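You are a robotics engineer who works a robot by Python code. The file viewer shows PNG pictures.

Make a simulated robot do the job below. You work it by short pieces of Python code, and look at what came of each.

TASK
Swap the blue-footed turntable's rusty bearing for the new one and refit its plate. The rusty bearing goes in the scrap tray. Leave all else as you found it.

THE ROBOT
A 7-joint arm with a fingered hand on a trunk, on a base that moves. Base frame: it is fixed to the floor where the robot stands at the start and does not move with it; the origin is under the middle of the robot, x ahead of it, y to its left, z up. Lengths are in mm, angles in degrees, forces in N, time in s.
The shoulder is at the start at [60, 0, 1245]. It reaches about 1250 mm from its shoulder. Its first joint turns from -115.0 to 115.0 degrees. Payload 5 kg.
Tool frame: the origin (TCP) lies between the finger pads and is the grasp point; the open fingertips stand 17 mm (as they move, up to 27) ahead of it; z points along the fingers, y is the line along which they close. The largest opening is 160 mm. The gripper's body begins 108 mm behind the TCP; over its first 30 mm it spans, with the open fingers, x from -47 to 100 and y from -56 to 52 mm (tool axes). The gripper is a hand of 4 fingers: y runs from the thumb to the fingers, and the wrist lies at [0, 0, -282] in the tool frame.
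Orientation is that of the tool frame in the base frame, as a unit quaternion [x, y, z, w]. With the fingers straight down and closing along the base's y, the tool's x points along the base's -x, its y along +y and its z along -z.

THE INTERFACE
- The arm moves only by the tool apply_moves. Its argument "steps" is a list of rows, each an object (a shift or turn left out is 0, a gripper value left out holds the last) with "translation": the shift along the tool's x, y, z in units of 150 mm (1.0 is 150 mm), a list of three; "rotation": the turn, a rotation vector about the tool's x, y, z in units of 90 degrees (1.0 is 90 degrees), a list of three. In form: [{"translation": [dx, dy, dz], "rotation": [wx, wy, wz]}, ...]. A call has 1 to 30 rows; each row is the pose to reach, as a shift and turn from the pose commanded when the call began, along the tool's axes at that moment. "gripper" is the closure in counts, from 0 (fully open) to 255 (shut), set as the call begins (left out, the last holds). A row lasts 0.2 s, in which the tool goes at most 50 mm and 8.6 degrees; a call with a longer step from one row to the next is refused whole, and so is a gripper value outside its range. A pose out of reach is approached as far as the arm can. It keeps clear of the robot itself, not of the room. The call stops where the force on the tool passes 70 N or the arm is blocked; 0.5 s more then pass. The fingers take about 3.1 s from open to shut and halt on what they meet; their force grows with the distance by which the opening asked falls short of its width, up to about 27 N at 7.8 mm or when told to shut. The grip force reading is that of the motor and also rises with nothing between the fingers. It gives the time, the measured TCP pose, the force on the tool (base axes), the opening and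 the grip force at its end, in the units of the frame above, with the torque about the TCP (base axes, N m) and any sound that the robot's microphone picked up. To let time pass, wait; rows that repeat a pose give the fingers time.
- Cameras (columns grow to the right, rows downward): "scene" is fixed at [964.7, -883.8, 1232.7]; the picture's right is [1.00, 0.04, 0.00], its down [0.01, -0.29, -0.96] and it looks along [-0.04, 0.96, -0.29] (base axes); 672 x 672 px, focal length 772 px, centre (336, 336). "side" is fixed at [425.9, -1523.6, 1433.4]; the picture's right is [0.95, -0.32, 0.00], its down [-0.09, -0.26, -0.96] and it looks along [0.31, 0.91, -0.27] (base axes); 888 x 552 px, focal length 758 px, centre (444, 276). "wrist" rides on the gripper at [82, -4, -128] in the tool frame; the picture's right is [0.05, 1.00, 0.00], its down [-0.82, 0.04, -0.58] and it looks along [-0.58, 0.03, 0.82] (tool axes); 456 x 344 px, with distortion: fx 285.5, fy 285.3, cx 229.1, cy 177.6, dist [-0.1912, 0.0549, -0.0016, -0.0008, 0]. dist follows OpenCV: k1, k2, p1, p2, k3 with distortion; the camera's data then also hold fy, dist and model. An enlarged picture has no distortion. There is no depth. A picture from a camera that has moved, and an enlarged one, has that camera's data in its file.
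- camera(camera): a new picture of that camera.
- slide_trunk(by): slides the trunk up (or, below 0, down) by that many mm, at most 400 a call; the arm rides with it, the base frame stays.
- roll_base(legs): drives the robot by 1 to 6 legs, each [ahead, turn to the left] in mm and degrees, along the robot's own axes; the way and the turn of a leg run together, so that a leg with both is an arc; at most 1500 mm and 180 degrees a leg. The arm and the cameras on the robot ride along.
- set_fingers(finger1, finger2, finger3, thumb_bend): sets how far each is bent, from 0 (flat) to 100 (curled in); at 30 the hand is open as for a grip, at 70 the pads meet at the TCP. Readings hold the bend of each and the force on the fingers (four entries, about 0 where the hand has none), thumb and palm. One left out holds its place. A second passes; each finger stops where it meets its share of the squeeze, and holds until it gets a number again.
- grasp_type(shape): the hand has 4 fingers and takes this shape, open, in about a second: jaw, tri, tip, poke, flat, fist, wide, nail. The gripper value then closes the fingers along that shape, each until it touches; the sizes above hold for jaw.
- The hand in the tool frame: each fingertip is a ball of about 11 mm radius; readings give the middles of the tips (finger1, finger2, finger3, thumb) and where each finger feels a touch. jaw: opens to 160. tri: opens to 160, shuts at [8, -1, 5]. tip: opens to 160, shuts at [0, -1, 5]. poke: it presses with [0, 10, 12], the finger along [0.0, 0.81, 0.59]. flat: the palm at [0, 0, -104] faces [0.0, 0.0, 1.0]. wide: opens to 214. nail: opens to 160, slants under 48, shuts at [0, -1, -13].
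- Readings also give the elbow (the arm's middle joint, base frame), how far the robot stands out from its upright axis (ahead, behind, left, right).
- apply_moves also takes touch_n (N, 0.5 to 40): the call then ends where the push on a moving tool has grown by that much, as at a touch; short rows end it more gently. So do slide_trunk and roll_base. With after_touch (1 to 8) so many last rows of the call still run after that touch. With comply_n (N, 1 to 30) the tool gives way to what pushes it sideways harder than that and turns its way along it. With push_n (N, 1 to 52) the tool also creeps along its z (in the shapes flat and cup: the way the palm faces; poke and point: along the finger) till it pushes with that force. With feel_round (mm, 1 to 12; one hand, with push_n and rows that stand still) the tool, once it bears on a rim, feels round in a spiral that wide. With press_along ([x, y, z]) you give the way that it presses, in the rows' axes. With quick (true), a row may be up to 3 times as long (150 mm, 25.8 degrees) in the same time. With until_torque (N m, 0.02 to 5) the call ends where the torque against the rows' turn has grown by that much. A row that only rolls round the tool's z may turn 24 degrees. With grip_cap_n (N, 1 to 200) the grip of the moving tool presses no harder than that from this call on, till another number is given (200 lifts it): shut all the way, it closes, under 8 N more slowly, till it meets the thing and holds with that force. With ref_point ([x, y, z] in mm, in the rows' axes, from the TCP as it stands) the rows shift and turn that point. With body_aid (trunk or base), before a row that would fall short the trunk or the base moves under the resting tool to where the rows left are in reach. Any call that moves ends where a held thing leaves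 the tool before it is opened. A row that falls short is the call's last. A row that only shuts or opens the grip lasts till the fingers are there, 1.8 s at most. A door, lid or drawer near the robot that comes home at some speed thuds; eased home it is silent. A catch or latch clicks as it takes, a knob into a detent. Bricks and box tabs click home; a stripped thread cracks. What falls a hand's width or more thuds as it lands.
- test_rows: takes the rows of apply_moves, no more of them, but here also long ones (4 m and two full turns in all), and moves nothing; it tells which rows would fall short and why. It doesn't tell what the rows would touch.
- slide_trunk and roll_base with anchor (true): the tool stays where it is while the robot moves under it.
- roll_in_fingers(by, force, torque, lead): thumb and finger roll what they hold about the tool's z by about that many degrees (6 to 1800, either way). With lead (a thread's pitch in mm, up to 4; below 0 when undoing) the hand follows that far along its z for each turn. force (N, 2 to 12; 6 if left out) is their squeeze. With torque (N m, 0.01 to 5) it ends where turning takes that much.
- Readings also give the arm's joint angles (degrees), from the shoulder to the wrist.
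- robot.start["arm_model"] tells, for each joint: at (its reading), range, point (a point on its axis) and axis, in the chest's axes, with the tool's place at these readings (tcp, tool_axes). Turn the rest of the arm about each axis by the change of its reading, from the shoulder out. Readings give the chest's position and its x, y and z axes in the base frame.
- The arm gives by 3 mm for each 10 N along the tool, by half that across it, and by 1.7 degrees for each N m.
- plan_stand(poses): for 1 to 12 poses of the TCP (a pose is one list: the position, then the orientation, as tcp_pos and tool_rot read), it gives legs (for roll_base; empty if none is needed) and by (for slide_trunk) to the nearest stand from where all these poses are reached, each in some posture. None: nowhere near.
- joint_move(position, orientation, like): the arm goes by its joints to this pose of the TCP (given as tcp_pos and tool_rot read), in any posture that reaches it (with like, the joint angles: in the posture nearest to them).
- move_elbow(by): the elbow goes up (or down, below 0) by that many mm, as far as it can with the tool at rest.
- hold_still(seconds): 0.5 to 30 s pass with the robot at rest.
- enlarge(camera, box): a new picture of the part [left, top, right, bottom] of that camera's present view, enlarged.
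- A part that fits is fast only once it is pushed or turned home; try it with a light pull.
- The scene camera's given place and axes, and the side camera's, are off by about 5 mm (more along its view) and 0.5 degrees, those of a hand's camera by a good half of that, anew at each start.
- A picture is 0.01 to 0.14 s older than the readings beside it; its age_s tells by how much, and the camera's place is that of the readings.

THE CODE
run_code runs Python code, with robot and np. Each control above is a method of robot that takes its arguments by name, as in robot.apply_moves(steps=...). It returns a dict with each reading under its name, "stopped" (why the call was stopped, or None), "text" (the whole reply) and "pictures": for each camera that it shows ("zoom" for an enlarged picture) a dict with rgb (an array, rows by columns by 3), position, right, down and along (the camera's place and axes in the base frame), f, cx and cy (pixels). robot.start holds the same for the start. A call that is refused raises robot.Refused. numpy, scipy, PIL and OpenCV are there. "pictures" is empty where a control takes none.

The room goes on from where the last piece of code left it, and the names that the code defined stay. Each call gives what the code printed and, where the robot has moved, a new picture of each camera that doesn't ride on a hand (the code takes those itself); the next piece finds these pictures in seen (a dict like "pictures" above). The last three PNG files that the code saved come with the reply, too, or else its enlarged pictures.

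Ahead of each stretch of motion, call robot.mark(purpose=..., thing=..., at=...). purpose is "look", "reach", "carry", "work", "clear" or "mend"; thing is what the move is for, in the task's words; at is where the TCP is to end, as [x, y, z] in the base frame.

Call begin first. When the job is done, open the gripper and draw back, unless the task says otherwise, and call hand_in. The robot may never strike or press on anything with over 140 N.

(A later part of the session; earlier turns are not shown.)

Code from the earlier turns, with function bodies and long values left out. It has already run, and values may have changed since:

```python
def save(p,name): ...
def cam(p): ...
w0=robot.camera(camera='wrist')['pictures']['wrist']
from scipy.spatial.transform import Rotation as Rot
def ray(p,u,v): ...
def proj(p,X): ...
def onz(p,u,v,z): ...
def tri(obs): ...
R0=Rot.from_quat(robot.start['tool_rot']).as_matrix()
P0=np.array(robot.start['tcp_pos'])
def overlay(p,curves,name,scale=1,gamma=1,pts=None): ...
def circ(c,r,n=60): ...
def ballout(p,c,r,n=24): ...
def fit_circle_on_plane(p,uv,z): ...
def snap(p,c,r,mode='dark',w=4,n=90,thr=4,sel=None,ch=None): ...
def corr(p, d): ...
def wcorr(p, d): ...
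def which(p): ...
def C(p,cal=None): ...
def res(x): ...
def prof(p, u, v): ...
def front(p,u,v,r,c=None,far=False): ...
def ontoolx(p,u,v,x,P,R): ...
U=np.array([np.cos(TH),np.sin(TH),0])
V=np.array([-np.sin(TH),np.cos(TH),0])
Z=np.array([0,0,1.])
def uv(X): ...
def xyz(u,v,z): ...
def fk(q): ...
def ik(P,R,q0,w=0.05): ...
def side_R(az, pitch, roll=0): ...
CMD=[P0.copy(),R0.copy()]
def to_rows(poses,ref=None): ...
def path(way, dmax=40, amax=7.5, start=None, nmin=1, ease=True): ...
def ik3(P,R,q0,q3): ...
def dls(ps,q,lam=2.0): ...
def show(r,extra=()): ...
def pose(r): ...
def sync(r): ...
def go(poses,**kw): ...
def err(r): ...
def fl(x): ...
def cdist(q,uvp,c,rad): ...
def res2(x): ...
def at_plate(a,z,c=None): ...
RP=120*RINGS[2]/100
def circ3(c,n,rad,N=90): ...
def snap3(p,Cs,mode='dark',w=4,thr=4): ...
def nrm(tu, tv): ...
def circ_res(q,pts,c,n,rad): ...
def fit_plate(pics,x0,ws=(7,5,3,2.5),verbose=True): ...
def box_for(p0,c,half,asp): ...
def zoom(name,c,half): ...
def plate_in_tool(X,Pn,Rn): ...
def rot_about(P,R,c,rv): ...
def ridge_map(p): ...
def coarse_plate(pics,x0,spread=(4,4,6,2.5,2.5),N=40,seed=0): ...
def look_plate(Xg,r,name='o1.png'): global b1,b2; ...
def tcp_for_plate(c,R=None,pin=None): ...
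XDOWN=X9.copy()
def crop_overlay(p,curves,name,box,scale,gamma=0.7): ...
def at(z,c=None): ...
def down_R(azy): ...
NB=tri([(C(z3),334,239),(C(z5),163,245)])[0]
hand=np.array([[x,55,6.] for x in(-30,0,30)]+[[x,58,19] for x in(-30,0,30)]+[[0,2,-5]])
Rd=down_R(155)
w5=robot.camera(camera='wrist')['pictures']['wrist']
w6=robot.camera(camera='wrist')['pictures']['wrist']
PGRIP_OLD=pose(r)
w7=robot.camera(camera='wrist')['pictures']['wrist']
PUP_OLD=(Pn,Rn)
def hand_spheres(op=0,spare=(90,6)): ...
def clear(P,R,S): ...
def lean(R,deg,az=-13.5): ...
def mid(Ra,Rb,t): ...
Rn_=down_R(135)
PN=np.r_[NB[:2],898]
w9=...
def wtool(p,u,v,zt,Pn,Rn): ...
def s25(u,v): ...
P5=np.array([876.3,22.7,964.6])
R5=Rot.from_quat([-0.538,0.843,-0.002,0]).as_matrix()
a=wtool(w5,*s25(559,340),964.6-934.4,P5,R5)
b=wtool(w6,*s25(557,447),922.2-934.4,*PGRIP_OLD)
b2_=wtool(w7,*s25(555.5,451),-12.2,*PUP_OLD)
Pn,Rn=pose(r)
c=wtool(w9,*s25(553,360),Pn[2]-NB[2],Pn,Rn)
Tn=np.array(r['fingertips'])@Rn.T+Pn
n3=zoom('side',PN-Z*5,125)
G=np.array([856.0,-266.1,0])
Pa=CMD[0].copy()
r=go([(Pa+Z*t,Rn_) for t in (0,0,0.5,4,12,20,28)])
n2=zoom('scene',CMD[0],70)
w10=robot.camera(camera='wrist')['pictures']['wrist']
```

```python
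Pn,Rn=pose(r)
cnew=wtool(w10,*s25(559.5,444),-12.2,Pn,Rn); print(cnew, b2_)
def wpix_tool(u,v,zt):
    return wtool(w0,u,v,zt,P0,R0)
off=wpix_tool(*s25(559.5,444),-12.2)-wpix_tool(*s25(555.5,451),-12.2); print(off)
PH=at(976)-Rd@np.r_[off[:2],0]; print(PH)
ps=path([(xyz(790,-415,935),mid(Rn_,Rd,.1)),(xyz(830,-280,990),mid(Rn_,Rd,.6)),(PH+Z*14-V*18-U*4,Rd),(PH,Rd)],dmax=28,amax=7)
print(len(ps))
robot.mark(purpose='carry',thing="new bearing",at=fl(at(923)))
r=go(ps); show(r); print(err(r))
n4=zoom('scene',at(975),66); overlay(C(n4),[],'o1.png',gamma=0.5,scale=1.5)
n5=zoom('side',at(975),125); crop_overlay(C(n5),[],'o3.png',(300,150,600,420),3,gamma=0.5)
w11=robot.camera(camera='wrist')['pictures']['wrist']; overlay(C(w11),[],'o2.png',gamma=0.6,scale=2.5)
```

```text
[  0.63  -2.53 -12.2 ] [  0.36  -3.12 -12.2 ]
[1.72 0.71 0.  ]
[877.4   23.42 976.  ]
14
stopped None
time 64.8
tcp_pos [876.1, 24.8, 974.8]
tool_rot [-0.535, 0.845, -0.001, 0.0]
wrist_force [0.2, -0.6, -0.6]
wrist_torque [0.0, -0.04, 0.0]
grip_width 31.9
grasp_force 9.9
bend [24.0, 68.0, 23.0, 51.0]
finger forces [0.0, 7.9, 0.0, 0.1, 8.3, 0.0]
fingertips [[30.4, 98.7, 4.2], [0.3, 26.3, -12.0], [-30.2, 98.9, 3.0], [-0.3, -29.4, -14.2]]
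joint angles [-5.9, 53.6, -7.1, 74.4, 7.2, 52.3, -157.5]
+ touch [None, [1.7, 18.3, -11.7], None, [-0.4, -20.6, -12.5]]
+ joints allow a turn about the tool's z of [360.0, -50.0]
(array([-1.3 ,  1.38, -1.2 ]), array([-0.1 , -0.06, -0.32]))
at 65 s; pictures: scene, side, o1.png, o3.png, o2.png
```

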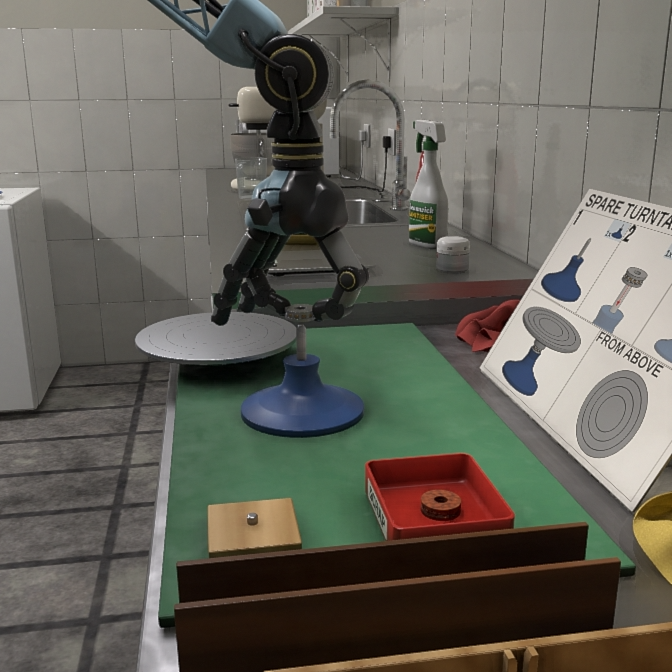

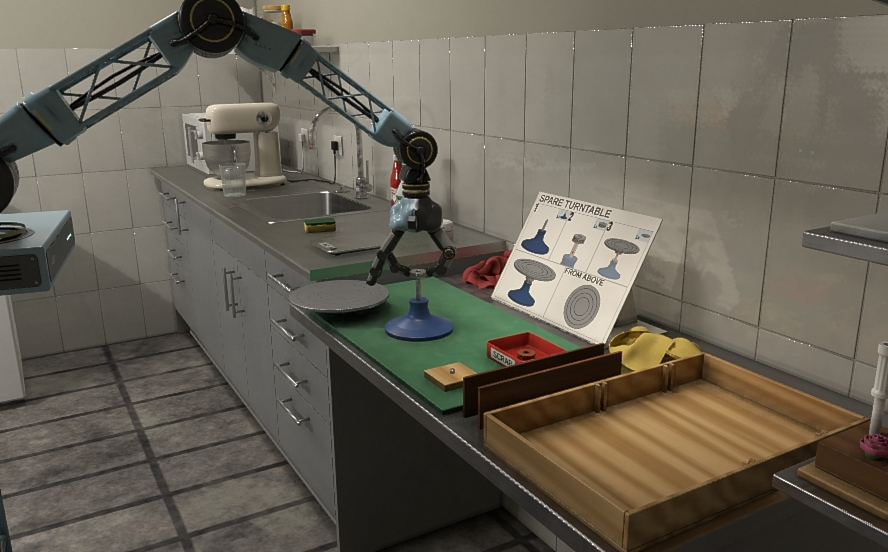

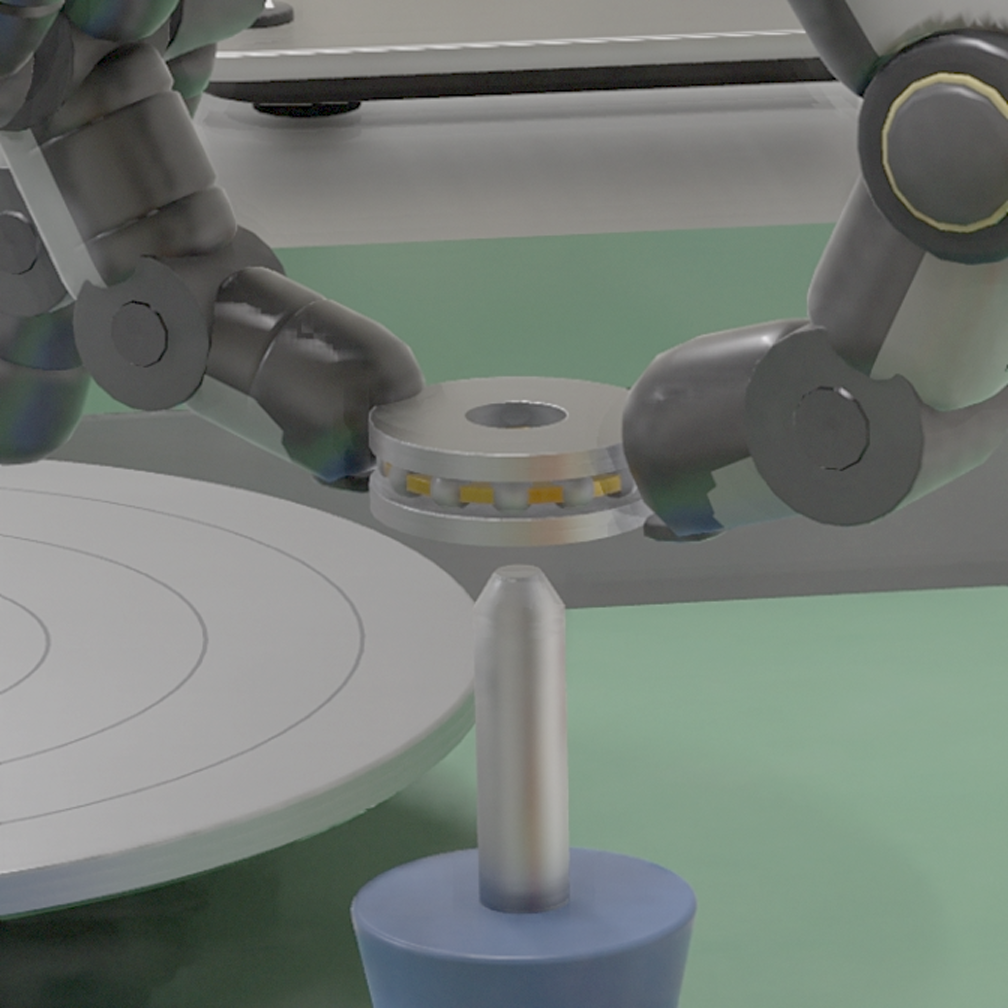

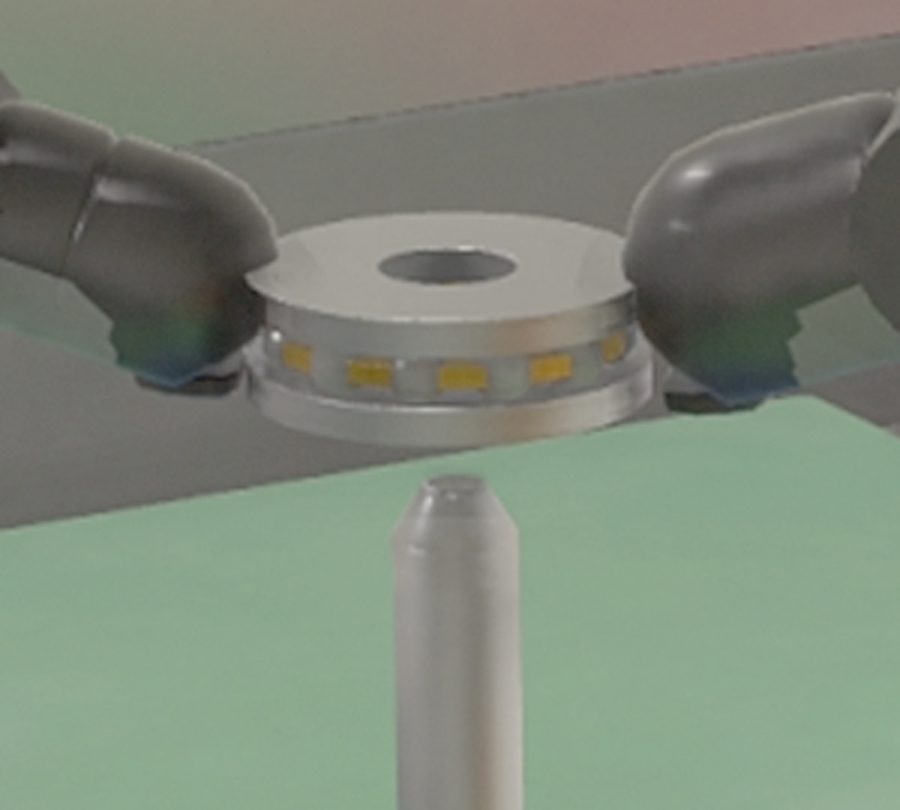

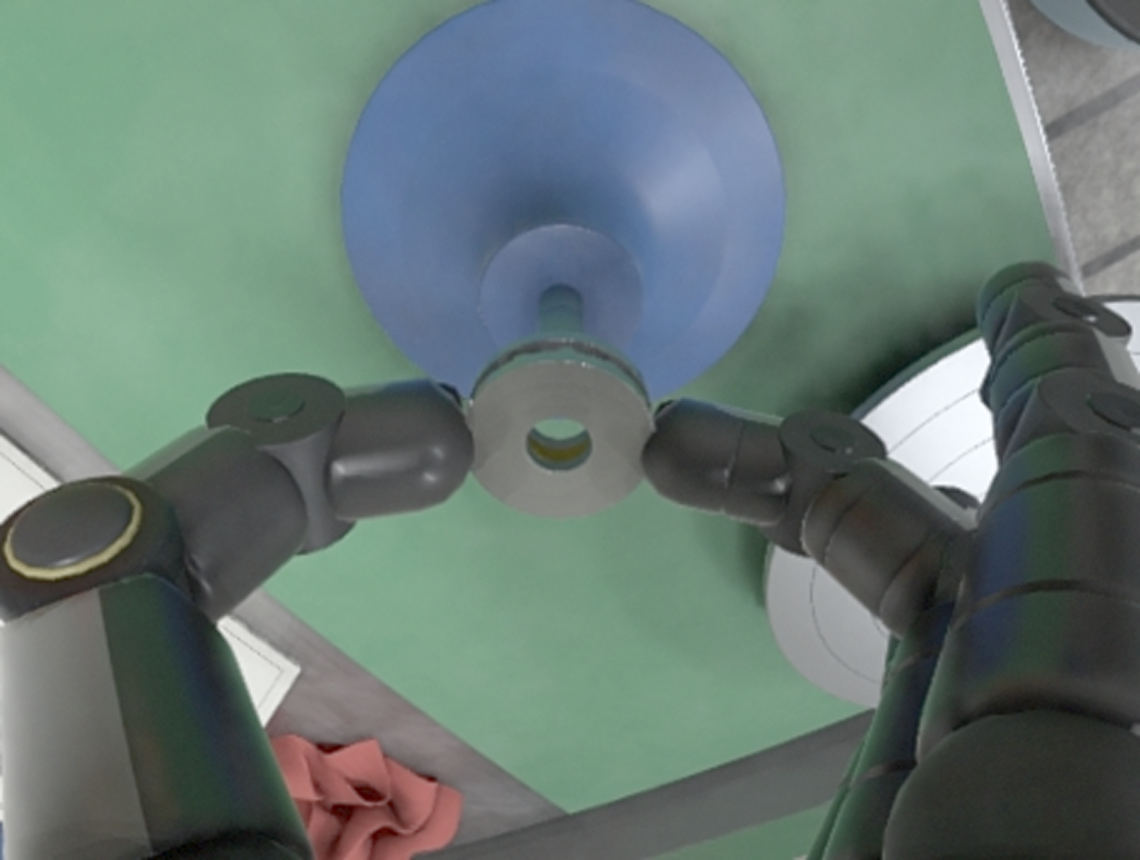

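```python
G=np.array([877.0,23.7,0])
r=go([(G+Z*z,Rd) for z in (971,967,963,958,950,942,934,928,925,923.2,922,920.8)],touch_n=3.0); show(r)
n4=zoom('scene',at(940),66); overlay(C(n4),[],'o1.png',gamma=0.5,scale=1.5)
w11=robot.camera(camera='wrist')['pictures']['wrist']; overlay(C(w11),[],'o2.png',gamma=0.6,scale=2.5)
```

```text
stopped None
time 67.8
tcp_pos [877.2, 24.7, 919.8]
tool_rot [-0.535, 0.845, -0.001, 0.0]
wrist_force [-1.5, -0.1, 1.6]
wrist_torque [0.05, -0.01, 0.02]
grip_width 31.9
grasp_force 10.0
bend [24.0, 68.0, 23.0, 51.0]
finger forces [0.0, 8.6, 0.1, 0.1, 8.4, 0.0]
fingertips [[30.4, 98.7, 4.2], [0.3, 26.3, -12.0], [-30.2, 98.9, 3.0], [-0.3, -29.4, -14.2]]
joint angles [-5.9, 57.6, -7.2, 74.2, 8.0, 48.6, -158.0]
+ touch [None, [1.9, 18.0, -12.1], None, [0.1, -20.0, -13.5]]
+ joints allow a turn about the tool's z of [360.0, -50.0]
at 68 s; pictures: scene, side, o1.png, o2.png
```

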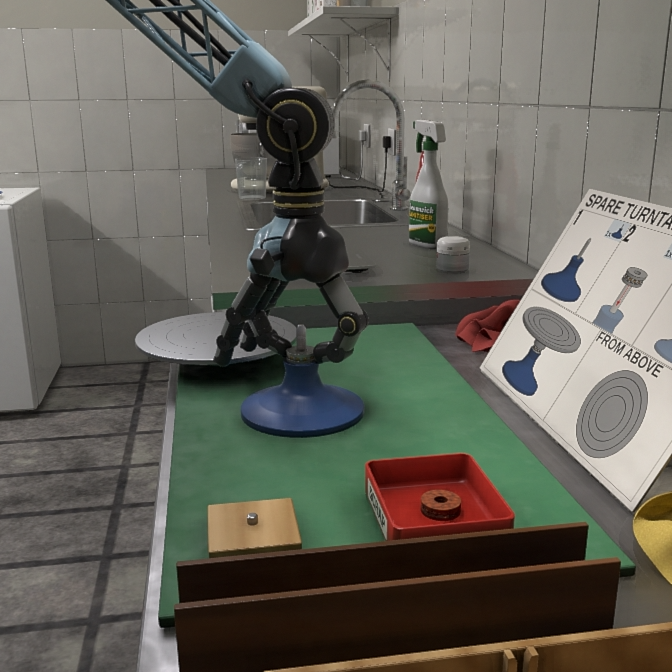

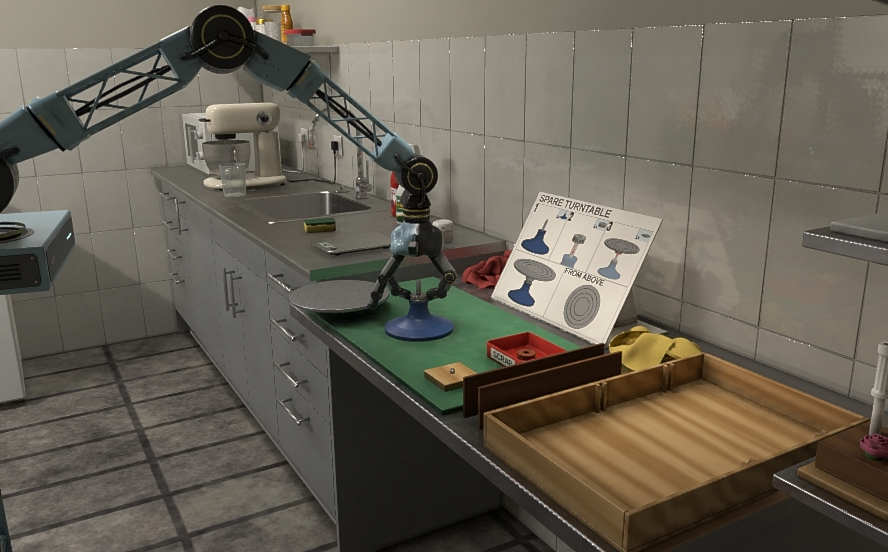

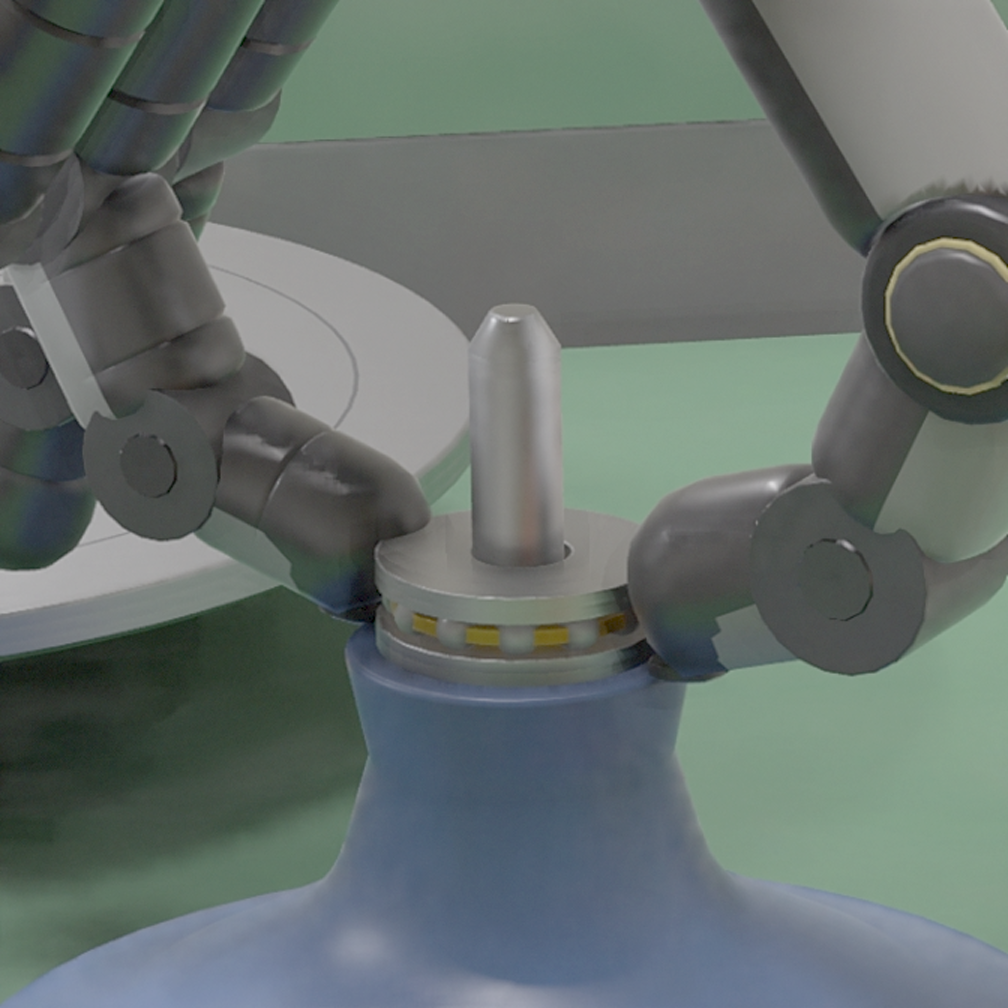

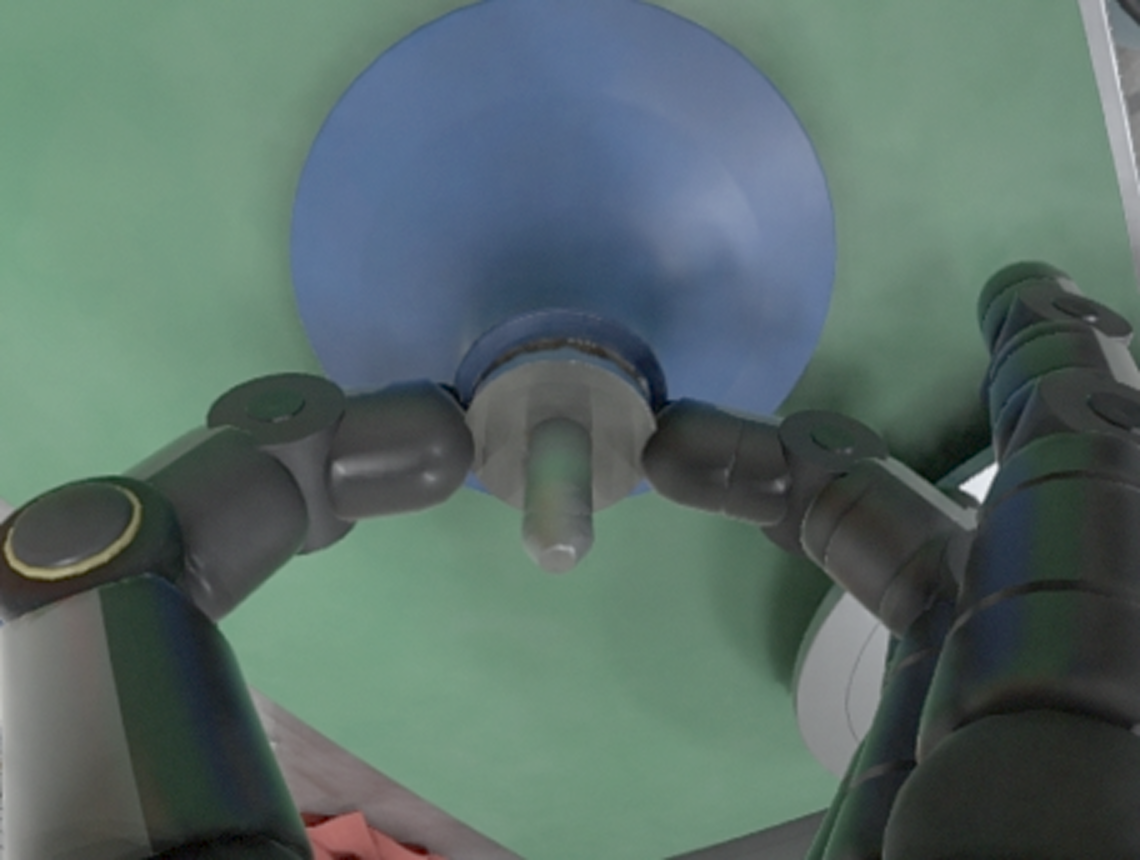

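```python
Pa=CMD[0].copy()
robot.mark(purpose='clear',thing="new bearing",at=fl(at(1070)))
r=go([(Pa,Rd)],gripper=180,grip_cap_n=200); show(r)
if r['grip_width']>44:
    r=go(path([(Pa+Z*60,Rd),(at(1070)-U*10,Rd)],dmax=30)); show(r)
n4=zoom('scene',at(940),66); overlay(C(n4),[circ(at(934.4),18.9,30)],'o1.png',gamma=0.6,scale=1.4)
qB=np.array(r['joint angles'])
PA2=xyz(735,-120,1080); RA2=side_R(11.8,34,14)
for q3 in (-30,-40):
    qA2,e=ik3(PA2,RA2,np.array([-30,30,0,135,-35,-45,-130.]),q3); print(qA2,e)
    L=[]
    for t in np.linspace(0,1,11):
        p,R,_=fk(qB+(qA2-qB)*t); T=np.array([[30,124,-14],[-30,124,-14],[0,51,6],[0,2,-4]])@R.T+p; L.append((*uv(p).round(),T[:,2].min().round()))
    print(np.array(L))
```

```text
stopped None
time 69.3
tcp_pos [877.6, 25.0, 919.0]
tool_rot [-0.535, 0.845, -0.001, 0.0]
wrist_force [-0.5, 0.0, -0.6]
wrist_torque [0.02, 0.01, 0.02]
grip_width 48.2
grasp_force 0.0
bend [8.0, 62.0, 4.0, 44.0]
finger forces [0.1, 0.0, 0.1, 0.1, 0.0, 0.1]
fingertips [[30.6, 116.1, -7.1], [0.8, 34.3, -11.7], [-30.6, 121.1, -11.7], [-0.2, -37.3, -14.8]]
joint angles [-5.9, 57.7, -7.1, 74.1, 8.0, 48.6, -158.0]
+ mean force [-0.32, -0.19, 0.86]
+ joints allow a turn about the tool's z of [360.0, -50.0]
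stopped None
time 71.2
tcp_pos [867.3, 21.1, 1069.6]
tool_rot [-0.534, 0.845, -0.001, 0.0]
wrist_force [-0.5, -0.8, -0.2]
wrist_torque [0.0, 0.0, -0.02]
grip_width 48.1
grasp_force 0.0
bend [4.0, 62.0, 3.0, 45.0]
finger forces [0.0, 0.1, 0.0, 0.0, 0.0, 0.0]
fingertips [[29.4, 121.3, -12.4], [0.8, 34.3, -11.7], [-30.6, 121.1, -11.7], [-0.2, -37.3, -14.8]]
joint angles [-6.6, 46.7, -8.6, 75.2, 7.3, 58.5, -157.9]
+ joints allow a turn about the tool's z of [360.0, -50.0]
[ -24.47   32.01  -30.    134.02  -28.22  -44.87 -139.41] 4.85309663180116e-13
[[ 853. -156. 1071. 1065.]
 [ 852. -179. 1055. 1042.]
 [ 850. -198. 1044. 1025.]
 [ 847. -211. 1039. 1005.]
 [ 841. -219. 1038.  991.]
 [ 833. -220. 1039.  982.]
 [ 822. -213. 1044.  977.]
 [ 807. -199. 1050.  974.]
 [ 788. -179. 1057.  974.]
 [ 764. -152. 1067.  976.]
 [ 735. -120. 1080.  982.]]
[ -32.91   35.3   -40.    134.02  -31.23  -47.9  -132.09] 5.096262085691867e-13
[[ 853. -156. 1071. 1065.]
 [ 853. -180. 1052. 1039.]
 [ 851. -201. 1040. 1018.]
 [ 848. -217. 1035.  997.]
 [ 844. -225. 1035.  984.]
 [ 836. -226. 1038.  975.]
 [ 826. -219. 1043.  972.]
 [ 811. -205. 1050.  972.]
 [ 791. -182. 1058.  973.]
 [ 766. -154. 1068.  976.]
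 [ 735. -120. 1080.  982.]]
at 71 s; pictures: scene, side, o1.png
```

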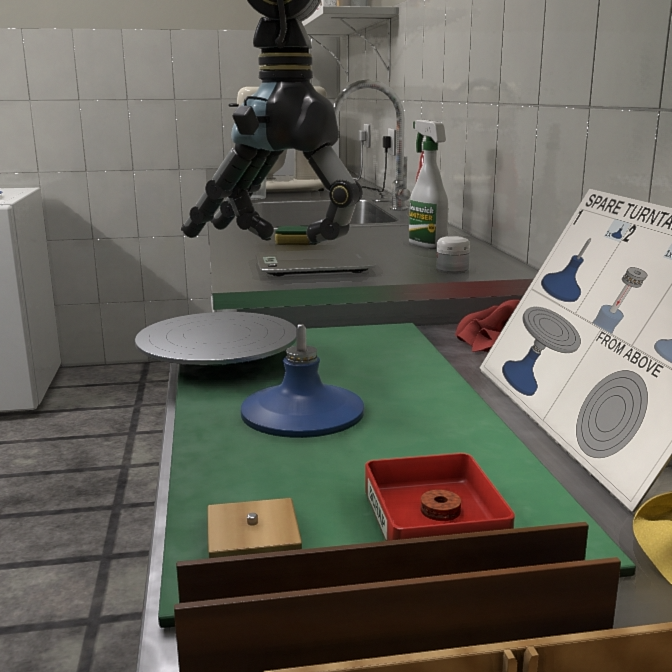

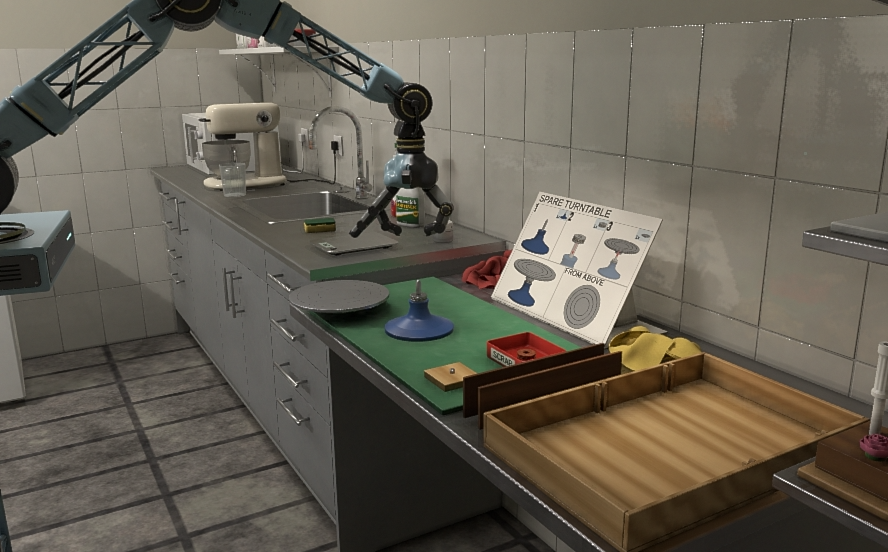

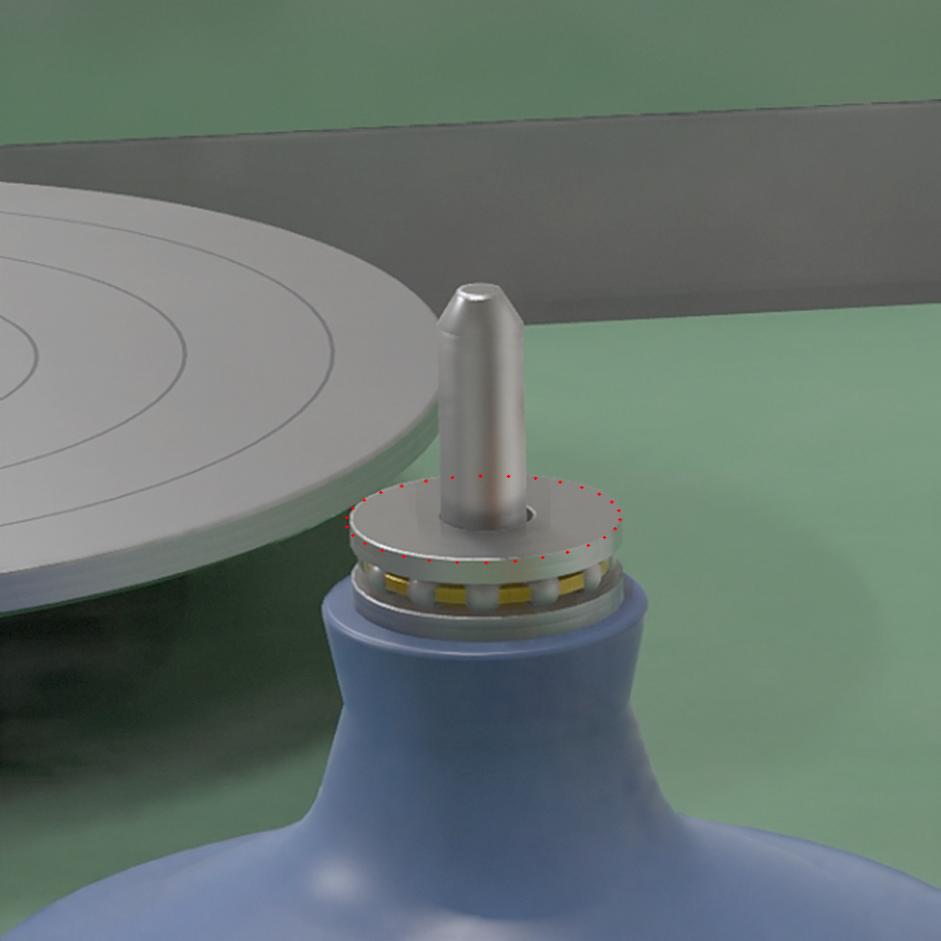

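```python
Rg=side_R(11.8,7)
GP=xyz(714.6,60.8,928.6)
robot.mark(purpose='reach',thing="turntable's plate",at=fl(GP))
r=robot.set_fingers(finger1=50,finger2=50,finger3=50,thumb_bend=76)
qA2,e=ik3(PA2,RA2,np.array([-30,30,0,135,-35,-45,-130.]),-35)
r=robot.joint_move(position=fl(PA2),orientation=fl(Rot.from_matrix(RA2).as_quat()),like=fl(qA2)); show(r,('elbow',))
CMD[0],CMD[1]=PA2.copy(),RA2.copy(); print(err(r))
ps=path([(xyz(668,-92,975),side_R(11.8,14,4)),(xyz(648,-62,929),Rg),(xyz(647,-48,925.5),Rg)],dmax=30,amax=7)
ps_in=path([(xyz(652,8,925.5),Rg),(xyz(680,54,925.5),Rg),(xyz(708,60.8,925.5),Rg)],dmax=24,start=ps[-1])
for p,R in ps:
    T=hand@R.T+p; d=np.linalg.norm(T[:,:2]-XDOWN[:2],axis=1); print(uv(p),'tips z',T[[0,6],2],'rmin',d.min().round(1))
t=robot.test_rows(steps=to_rows(ps+ps_in)); print(t['text'])
if t['text'].startswith('every') and r['stopped'] is None:
    r=go(ps); show(r,('elbow',)); print(err(r))
    Xm=look_plate(XDOWN,None); print(Xm-XDOWN)
    a4=zoom('scene',CMD[0]-Z*40,110); overlay(a4,[],'o1.png',gamma=0.55,scale=1.5)
    w12=robot.camera(camera='wrist')['pictures']['wrist']; overlay(C(w12),[circ(XDOWN[:3],RP,120)],'o2.png',gamma=0.6,scale=2.5)
```

```text
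stopped None
time 77.0
tcp_pos [744.2, 32.1, 1078.6]
tool_rot [-0.611, 0.637, -0.25, 0.398]
wrist_force [-0.3, 0.2, -0.1]
wrist_torque [0.01, -0.02, -0.02]
grip_width 88.6
grasp_force 0.0
bend [21.0, 50.0, 50.0, 76.0]
finger forces [0.0, 0.0, 0.0, 0.0, 0.1, 0.0]
fingertips [[29.8, 99.5, 4.4], [0.0, 49.8, 6.1], [-30.4, 50.6, 7.0], [-0.1, 0.0, -3.1]]
joint angles [-28.0, 32.9, -34.1, 134.1, -29.3, -45.7, -136.5]
elbow [337.6, 118.8, 1644.1]
(array([ 0.19, -0.74, -1.4 ]), array([ 0.06, -0.06, -0.16]))
[ 726.42 -118.   1068.21] tips z [1025.12 1069.19] rmin 141.9
[ 711.39 -113.45 1046.55] tips z [1000.85 1047.14] rmin 143.7
[ 697.11 -107.8  1024.63] tips z [ 976.51 1024.82] rmin 145.1
[ 683.6 -101.2 1002.5] tips z [ 952.18 1002.28] rmin 146.1
[670.84 -93.8  980.17] tips z [927.92 979.54] rmin 146.8
[659.8  -84.77 957.57] tips z [903.91 956.63] rmin 146.0
[651.21 -71.18 936.29] tips z [881.51 935.06] rmin 141.3
[647.22 -55.89 926.94] tips z [871.62 925.57] rmin 133.5
[647.  -48.  925.5] tips z [870.18 924.12] rmin 128.8
every row is in reach
fingertips at the last pose, as now bent (base frame): [[679.0, 173.0, 827.0], [680.0, 204.0, 875.0], [675.0, 234.0, 874.0], [678.0, 204.0, 926.0]]
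stopped None
time 79.2
tcp_pos [643.5, 84.8, 925.4]
tool_rot [0.581, -0.474, 0.419, -0.512]
wrist_force [0.7, 0.0, -0.8]
wrist_torque [-0.01, 0.0, -0.01]
grip_width 88.6
grasp_force 0.1
bend [21.0, 50.0, 50.0, 76.0]
finger forces [0.0, 0.1, 0.0, 0.1, 0.0, 0.1]
fingertips [[29.8, 99.5, 4.4], [0.0, 49.8, 6.1], [-30.4, 50.6, 7.0], [-0.1, 0.0, -3.1]]
joint angles [-33.5, 73.4, -22.8, 138.7, 11.7, -108.1, -152.5]
elbow [479.8, 254.6, 1349.2]
+ joints allow a turn about the tool's z of [320.0, -60.0]
(array([ 0.36, -0.52, -0.1 ]), array([-0.12,  0.13, -0.29]))
plate [734.52 213.07 896.02   0.01  -0.02] n [88, 81, 86, 89, 77, 65] med 0.24
vs seat [-141.51  190.9   -81.13    0.     -0.01] uv [-99.48 215.81 -81.13]
[-0.01  0.05  0.02 -0.01  0.  ]
at 79 s; pictures: scene, side, o1.png, o2.png
```

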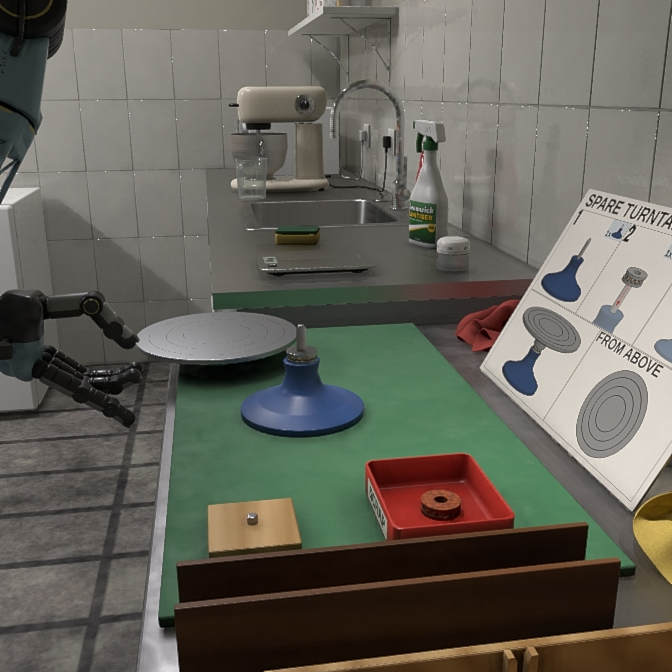

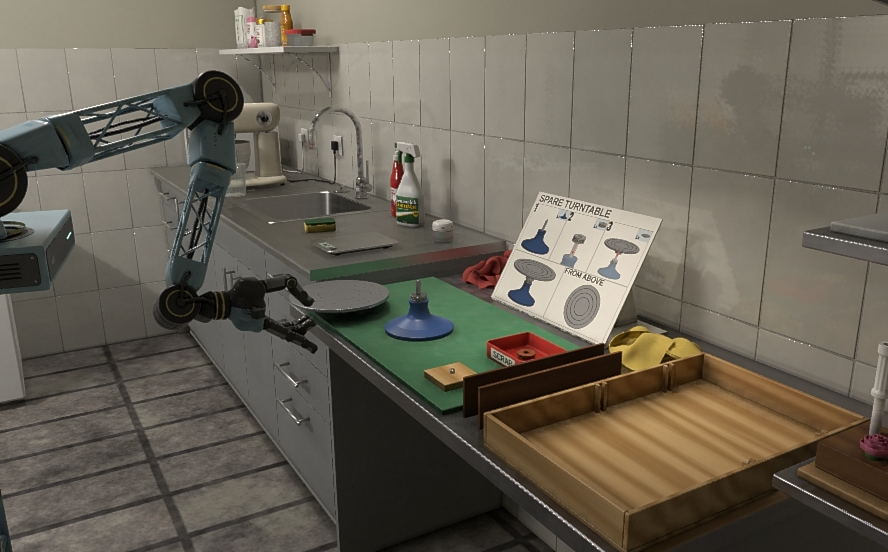

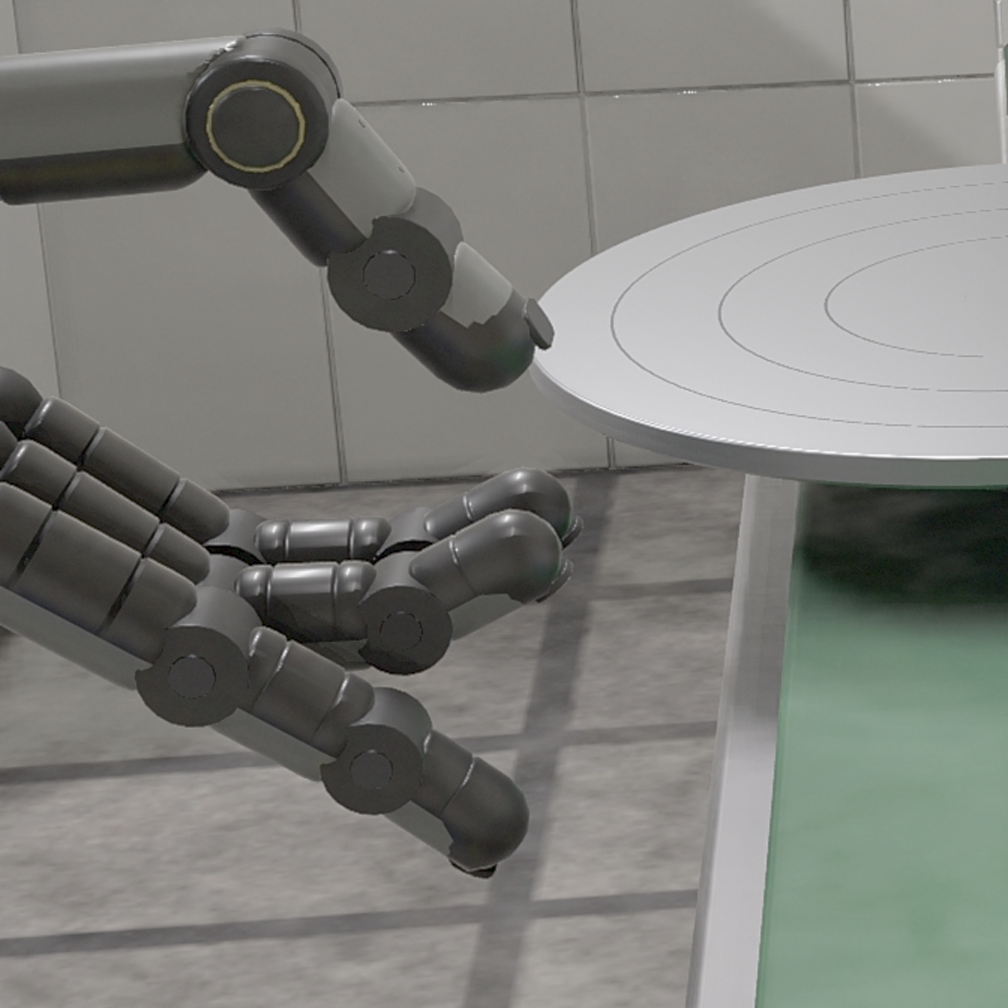

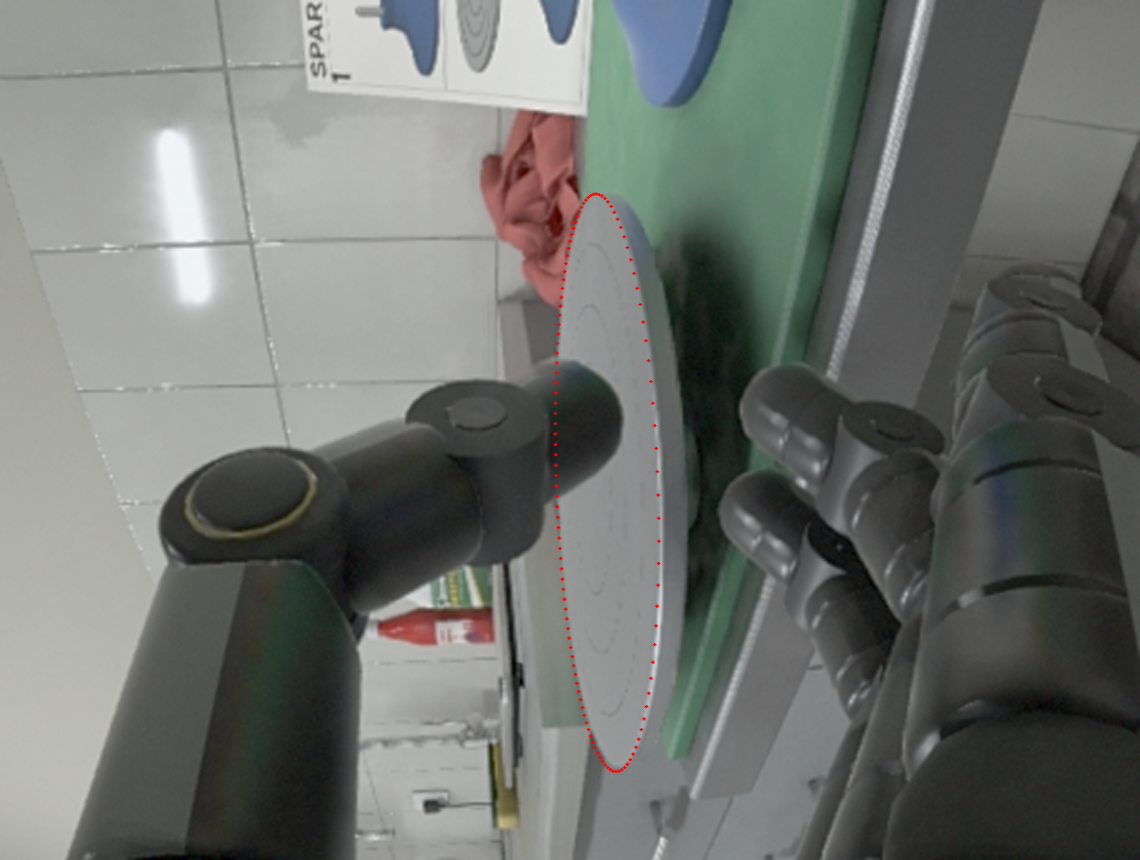

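```python
robot.mark(purpose='mend',thing="turntable's plate",at=fl(CMD[0]))
r=robot.set_fingers(finger1=50); show(r)
if r['bend'][0]<49:
    r=robot.hold_still(seconds=1.0); show(r)
```

```text
stopped None
time 80.4
tcp_pos [643.4, 85.0, 925.5]
tool_rot [0.582, -0.473, 0.418, -0.512]
wrist_force [0.3, -0.7, 0.0]
wrist_torque [-0.03, -0.01, 0.03]
grip_width 89.0
grasp_force 0.1
bend [22.0, 50.0, 50.0, 76.0]
finger forces [0.0, 0.0, 0.1, 0.0, 0.0, 0.0]
fingertips [[29.8, 99.5, 4.4], [0.0, 49.8, 6.1], [-30.4, 50.6, 7.0], [-0.1, 0.0, -3.1]]
joint angles [-33.5, 73.4, -22.8, 138.7, 11.7, -108.0, -152.6]
+ mean force [-0.33, 0.08, -0.11]
stopped None
time 81.4
tcp_pos [643.4, 85.0, 925.4]
tool_rot [0.582, -0.473, 0.419, -0.512]
wrist_force [-0.3, 0.5, -0.5]
wrist_torque [0.01, 0.02, 0.01]
grip_width 72.5
grasp_force 0.1
bend [34.0, 50.0, 50.0, 76.0]
finger forces [0.0, 0.0, 0.0, 0.0, 0.1, 0.0]
fingertips [[29.8, 80.8, 8.6], [0.0, 49.8, 6.1], [-30.4, 50.6, 7.0], [-0.1, 0.0, -3.1]]
joint angles [-33.5, 73.4, -22.8, 138.7, 11.7, -108.0, -152.6]
+ mean force [-0.28, 0.03, -0.01]
at 81 s; pictures: scene, side
```

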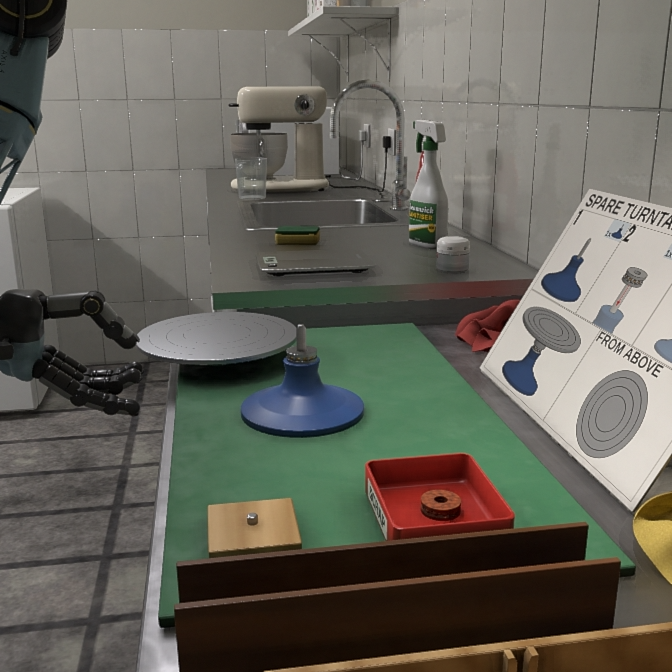

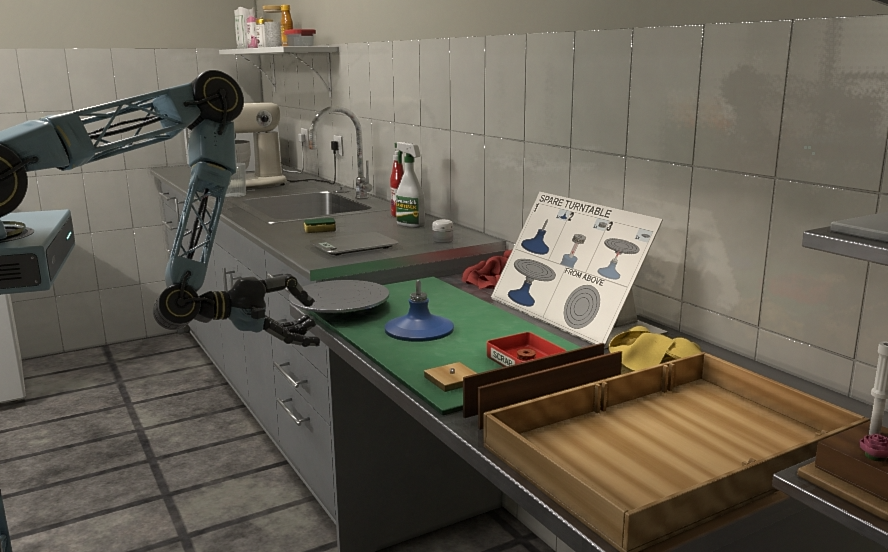

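```python
robot.mark(purpose='reach',thing="turntable's plate",at=fl(GP))
r=go(path([(xyz(650,5,925.5),Rg),(xyz(658,42,925.5),Rg)],dmax=14)); show(r); print(err(r))
if min(r['bend'][:3])>=49 and max(r['finger forces'])<0.5:
    r=go(path([(xyz(682,59,925.5),Rg),(xyz(709,60.8,925.5),Rg)],dmax=16)); show(r); print(err(r))
    if r['stopped'] is None and max(r['finger forces'])<0.8:
        r=go([(xyz(709+5.6*t,60.8,925.5+3.8*t),Rg) for t in (.4,.7,.9,1.0)],touch_n=1.5); show(r); print(uv(pose(r)[0]))
X10=look_plate(XDOWN,r); print(X10-XDOWN)
```

```text
stopped None
time 83.5
tcp_pos [636.5, 175.6, 924.7]
tool_rot [0.581, -0.474, 0.418, -0.512]
wrist_force [-0.5, 0.2, -0.1]
wrist_torque [-0.02, 0.01, 0.01]
grip_width 44.7
grasp_force 0.1
bend [50.0, 50.0, 50.0, 76.0]
finger forces [0.1, 0.0, 0.0, 0.1, 0.0, 0.1]
fingertips [[30.0, 51.5, 5.5], [0.0, 49.8, 6.1], [-30.4, 50.6, 7.0], [-0.1, 0.0, -3.1]]
joint angles [-52.4, 74.0, -25.5, 137.3, 26.6, -96.7, -144.9]
+ joints allow a turn about the tool's z of [320.0, -60.0]
(array([ 0.99, -0.07, -0.8 ]), array([-0.06,  0.2 , -0.23]))
stopped None
time 85.2
tcp_pos [682.0, 205.0, 924.7]
tool_rot [0.581, -0.474, 0.418, -0.512]
wrist_force [0.9, 0.1, 0.2]
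wrist_torque [-0.02, 0.04, 0.0]
grip_width 44.6
grasp_force 0.1
bend [50.0, 50.0, 50.0, 76.0]
finger forces [0.1, 0.1, 0.0, 0.0, 0.0, 0.1]
fingertips [[30.0, 51.5, 5.5], [0.0, 49.8, 6.1], [-30.4, 50.6, 7.0], [-0.1, 0.0, -3.1]]
joint angles [-53.1, 72.1, -27.0, 131.7, 25.3, -89.6, -147.5]
+ joints allow a turn about the tool's z of [320.0, -60.0]
(array([ 0.42,  0.5 , -0.8 ]), array([-0.06,  0.2 , -0.23]))
stopped None
time 87.2
tcp_pos [687.8, 205.0, 928.6]
tool_rot [0.581, -0.473, 0.418, -0.513]
wrist_force [1.0, -0.2, -0.6]
wrist_torque [0.06, 0.01, 0.01]
grip_width 44.2
grasp_force 1.9
bend [50.0, 51.0, 50.0, 76.0]
finger forces [1.3, 1.4, 0.9, 0.1, 0.0, 0.0]
fingertips [[30.3, 49.4, 7.4], [0.0, 49.8, 6.1], [-29.1, 50.4, 5.5], [-0.1, 0.0, -3.1]]
joint angles [-53.0, 71.5, -27.5, 131.5, 24.8, -88.8, -147.6]
+ touch [[29.6, 40.3, 6.3], [0.4, 40.3, 4.7], [-30.2, 40.1, 5.2], None]
+ joints allow a turn about the tool's z of [320.0, -60.0]
[715.19  60.02 928.6 ]
plate [735.39 213.38 896.42  -1.16  -0.02] n [87, 85, 78, 86, 83, 83] med 0.25
vs seat [-140.64  191.21  -80.72   -1.16   -0.01] uv [-98.57 215.93 -80.72]
centre [ 1.42 25.97 51.91] tilt in tool (pitch,roll) [5.94 0.  ] rim [  0.01  45.26 -65.84] gap 2.7329465986222536
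[ 0.86  0.36  0.42 -1.17  0.01]
at 87 s; pictures: scene, side, o1.png
```

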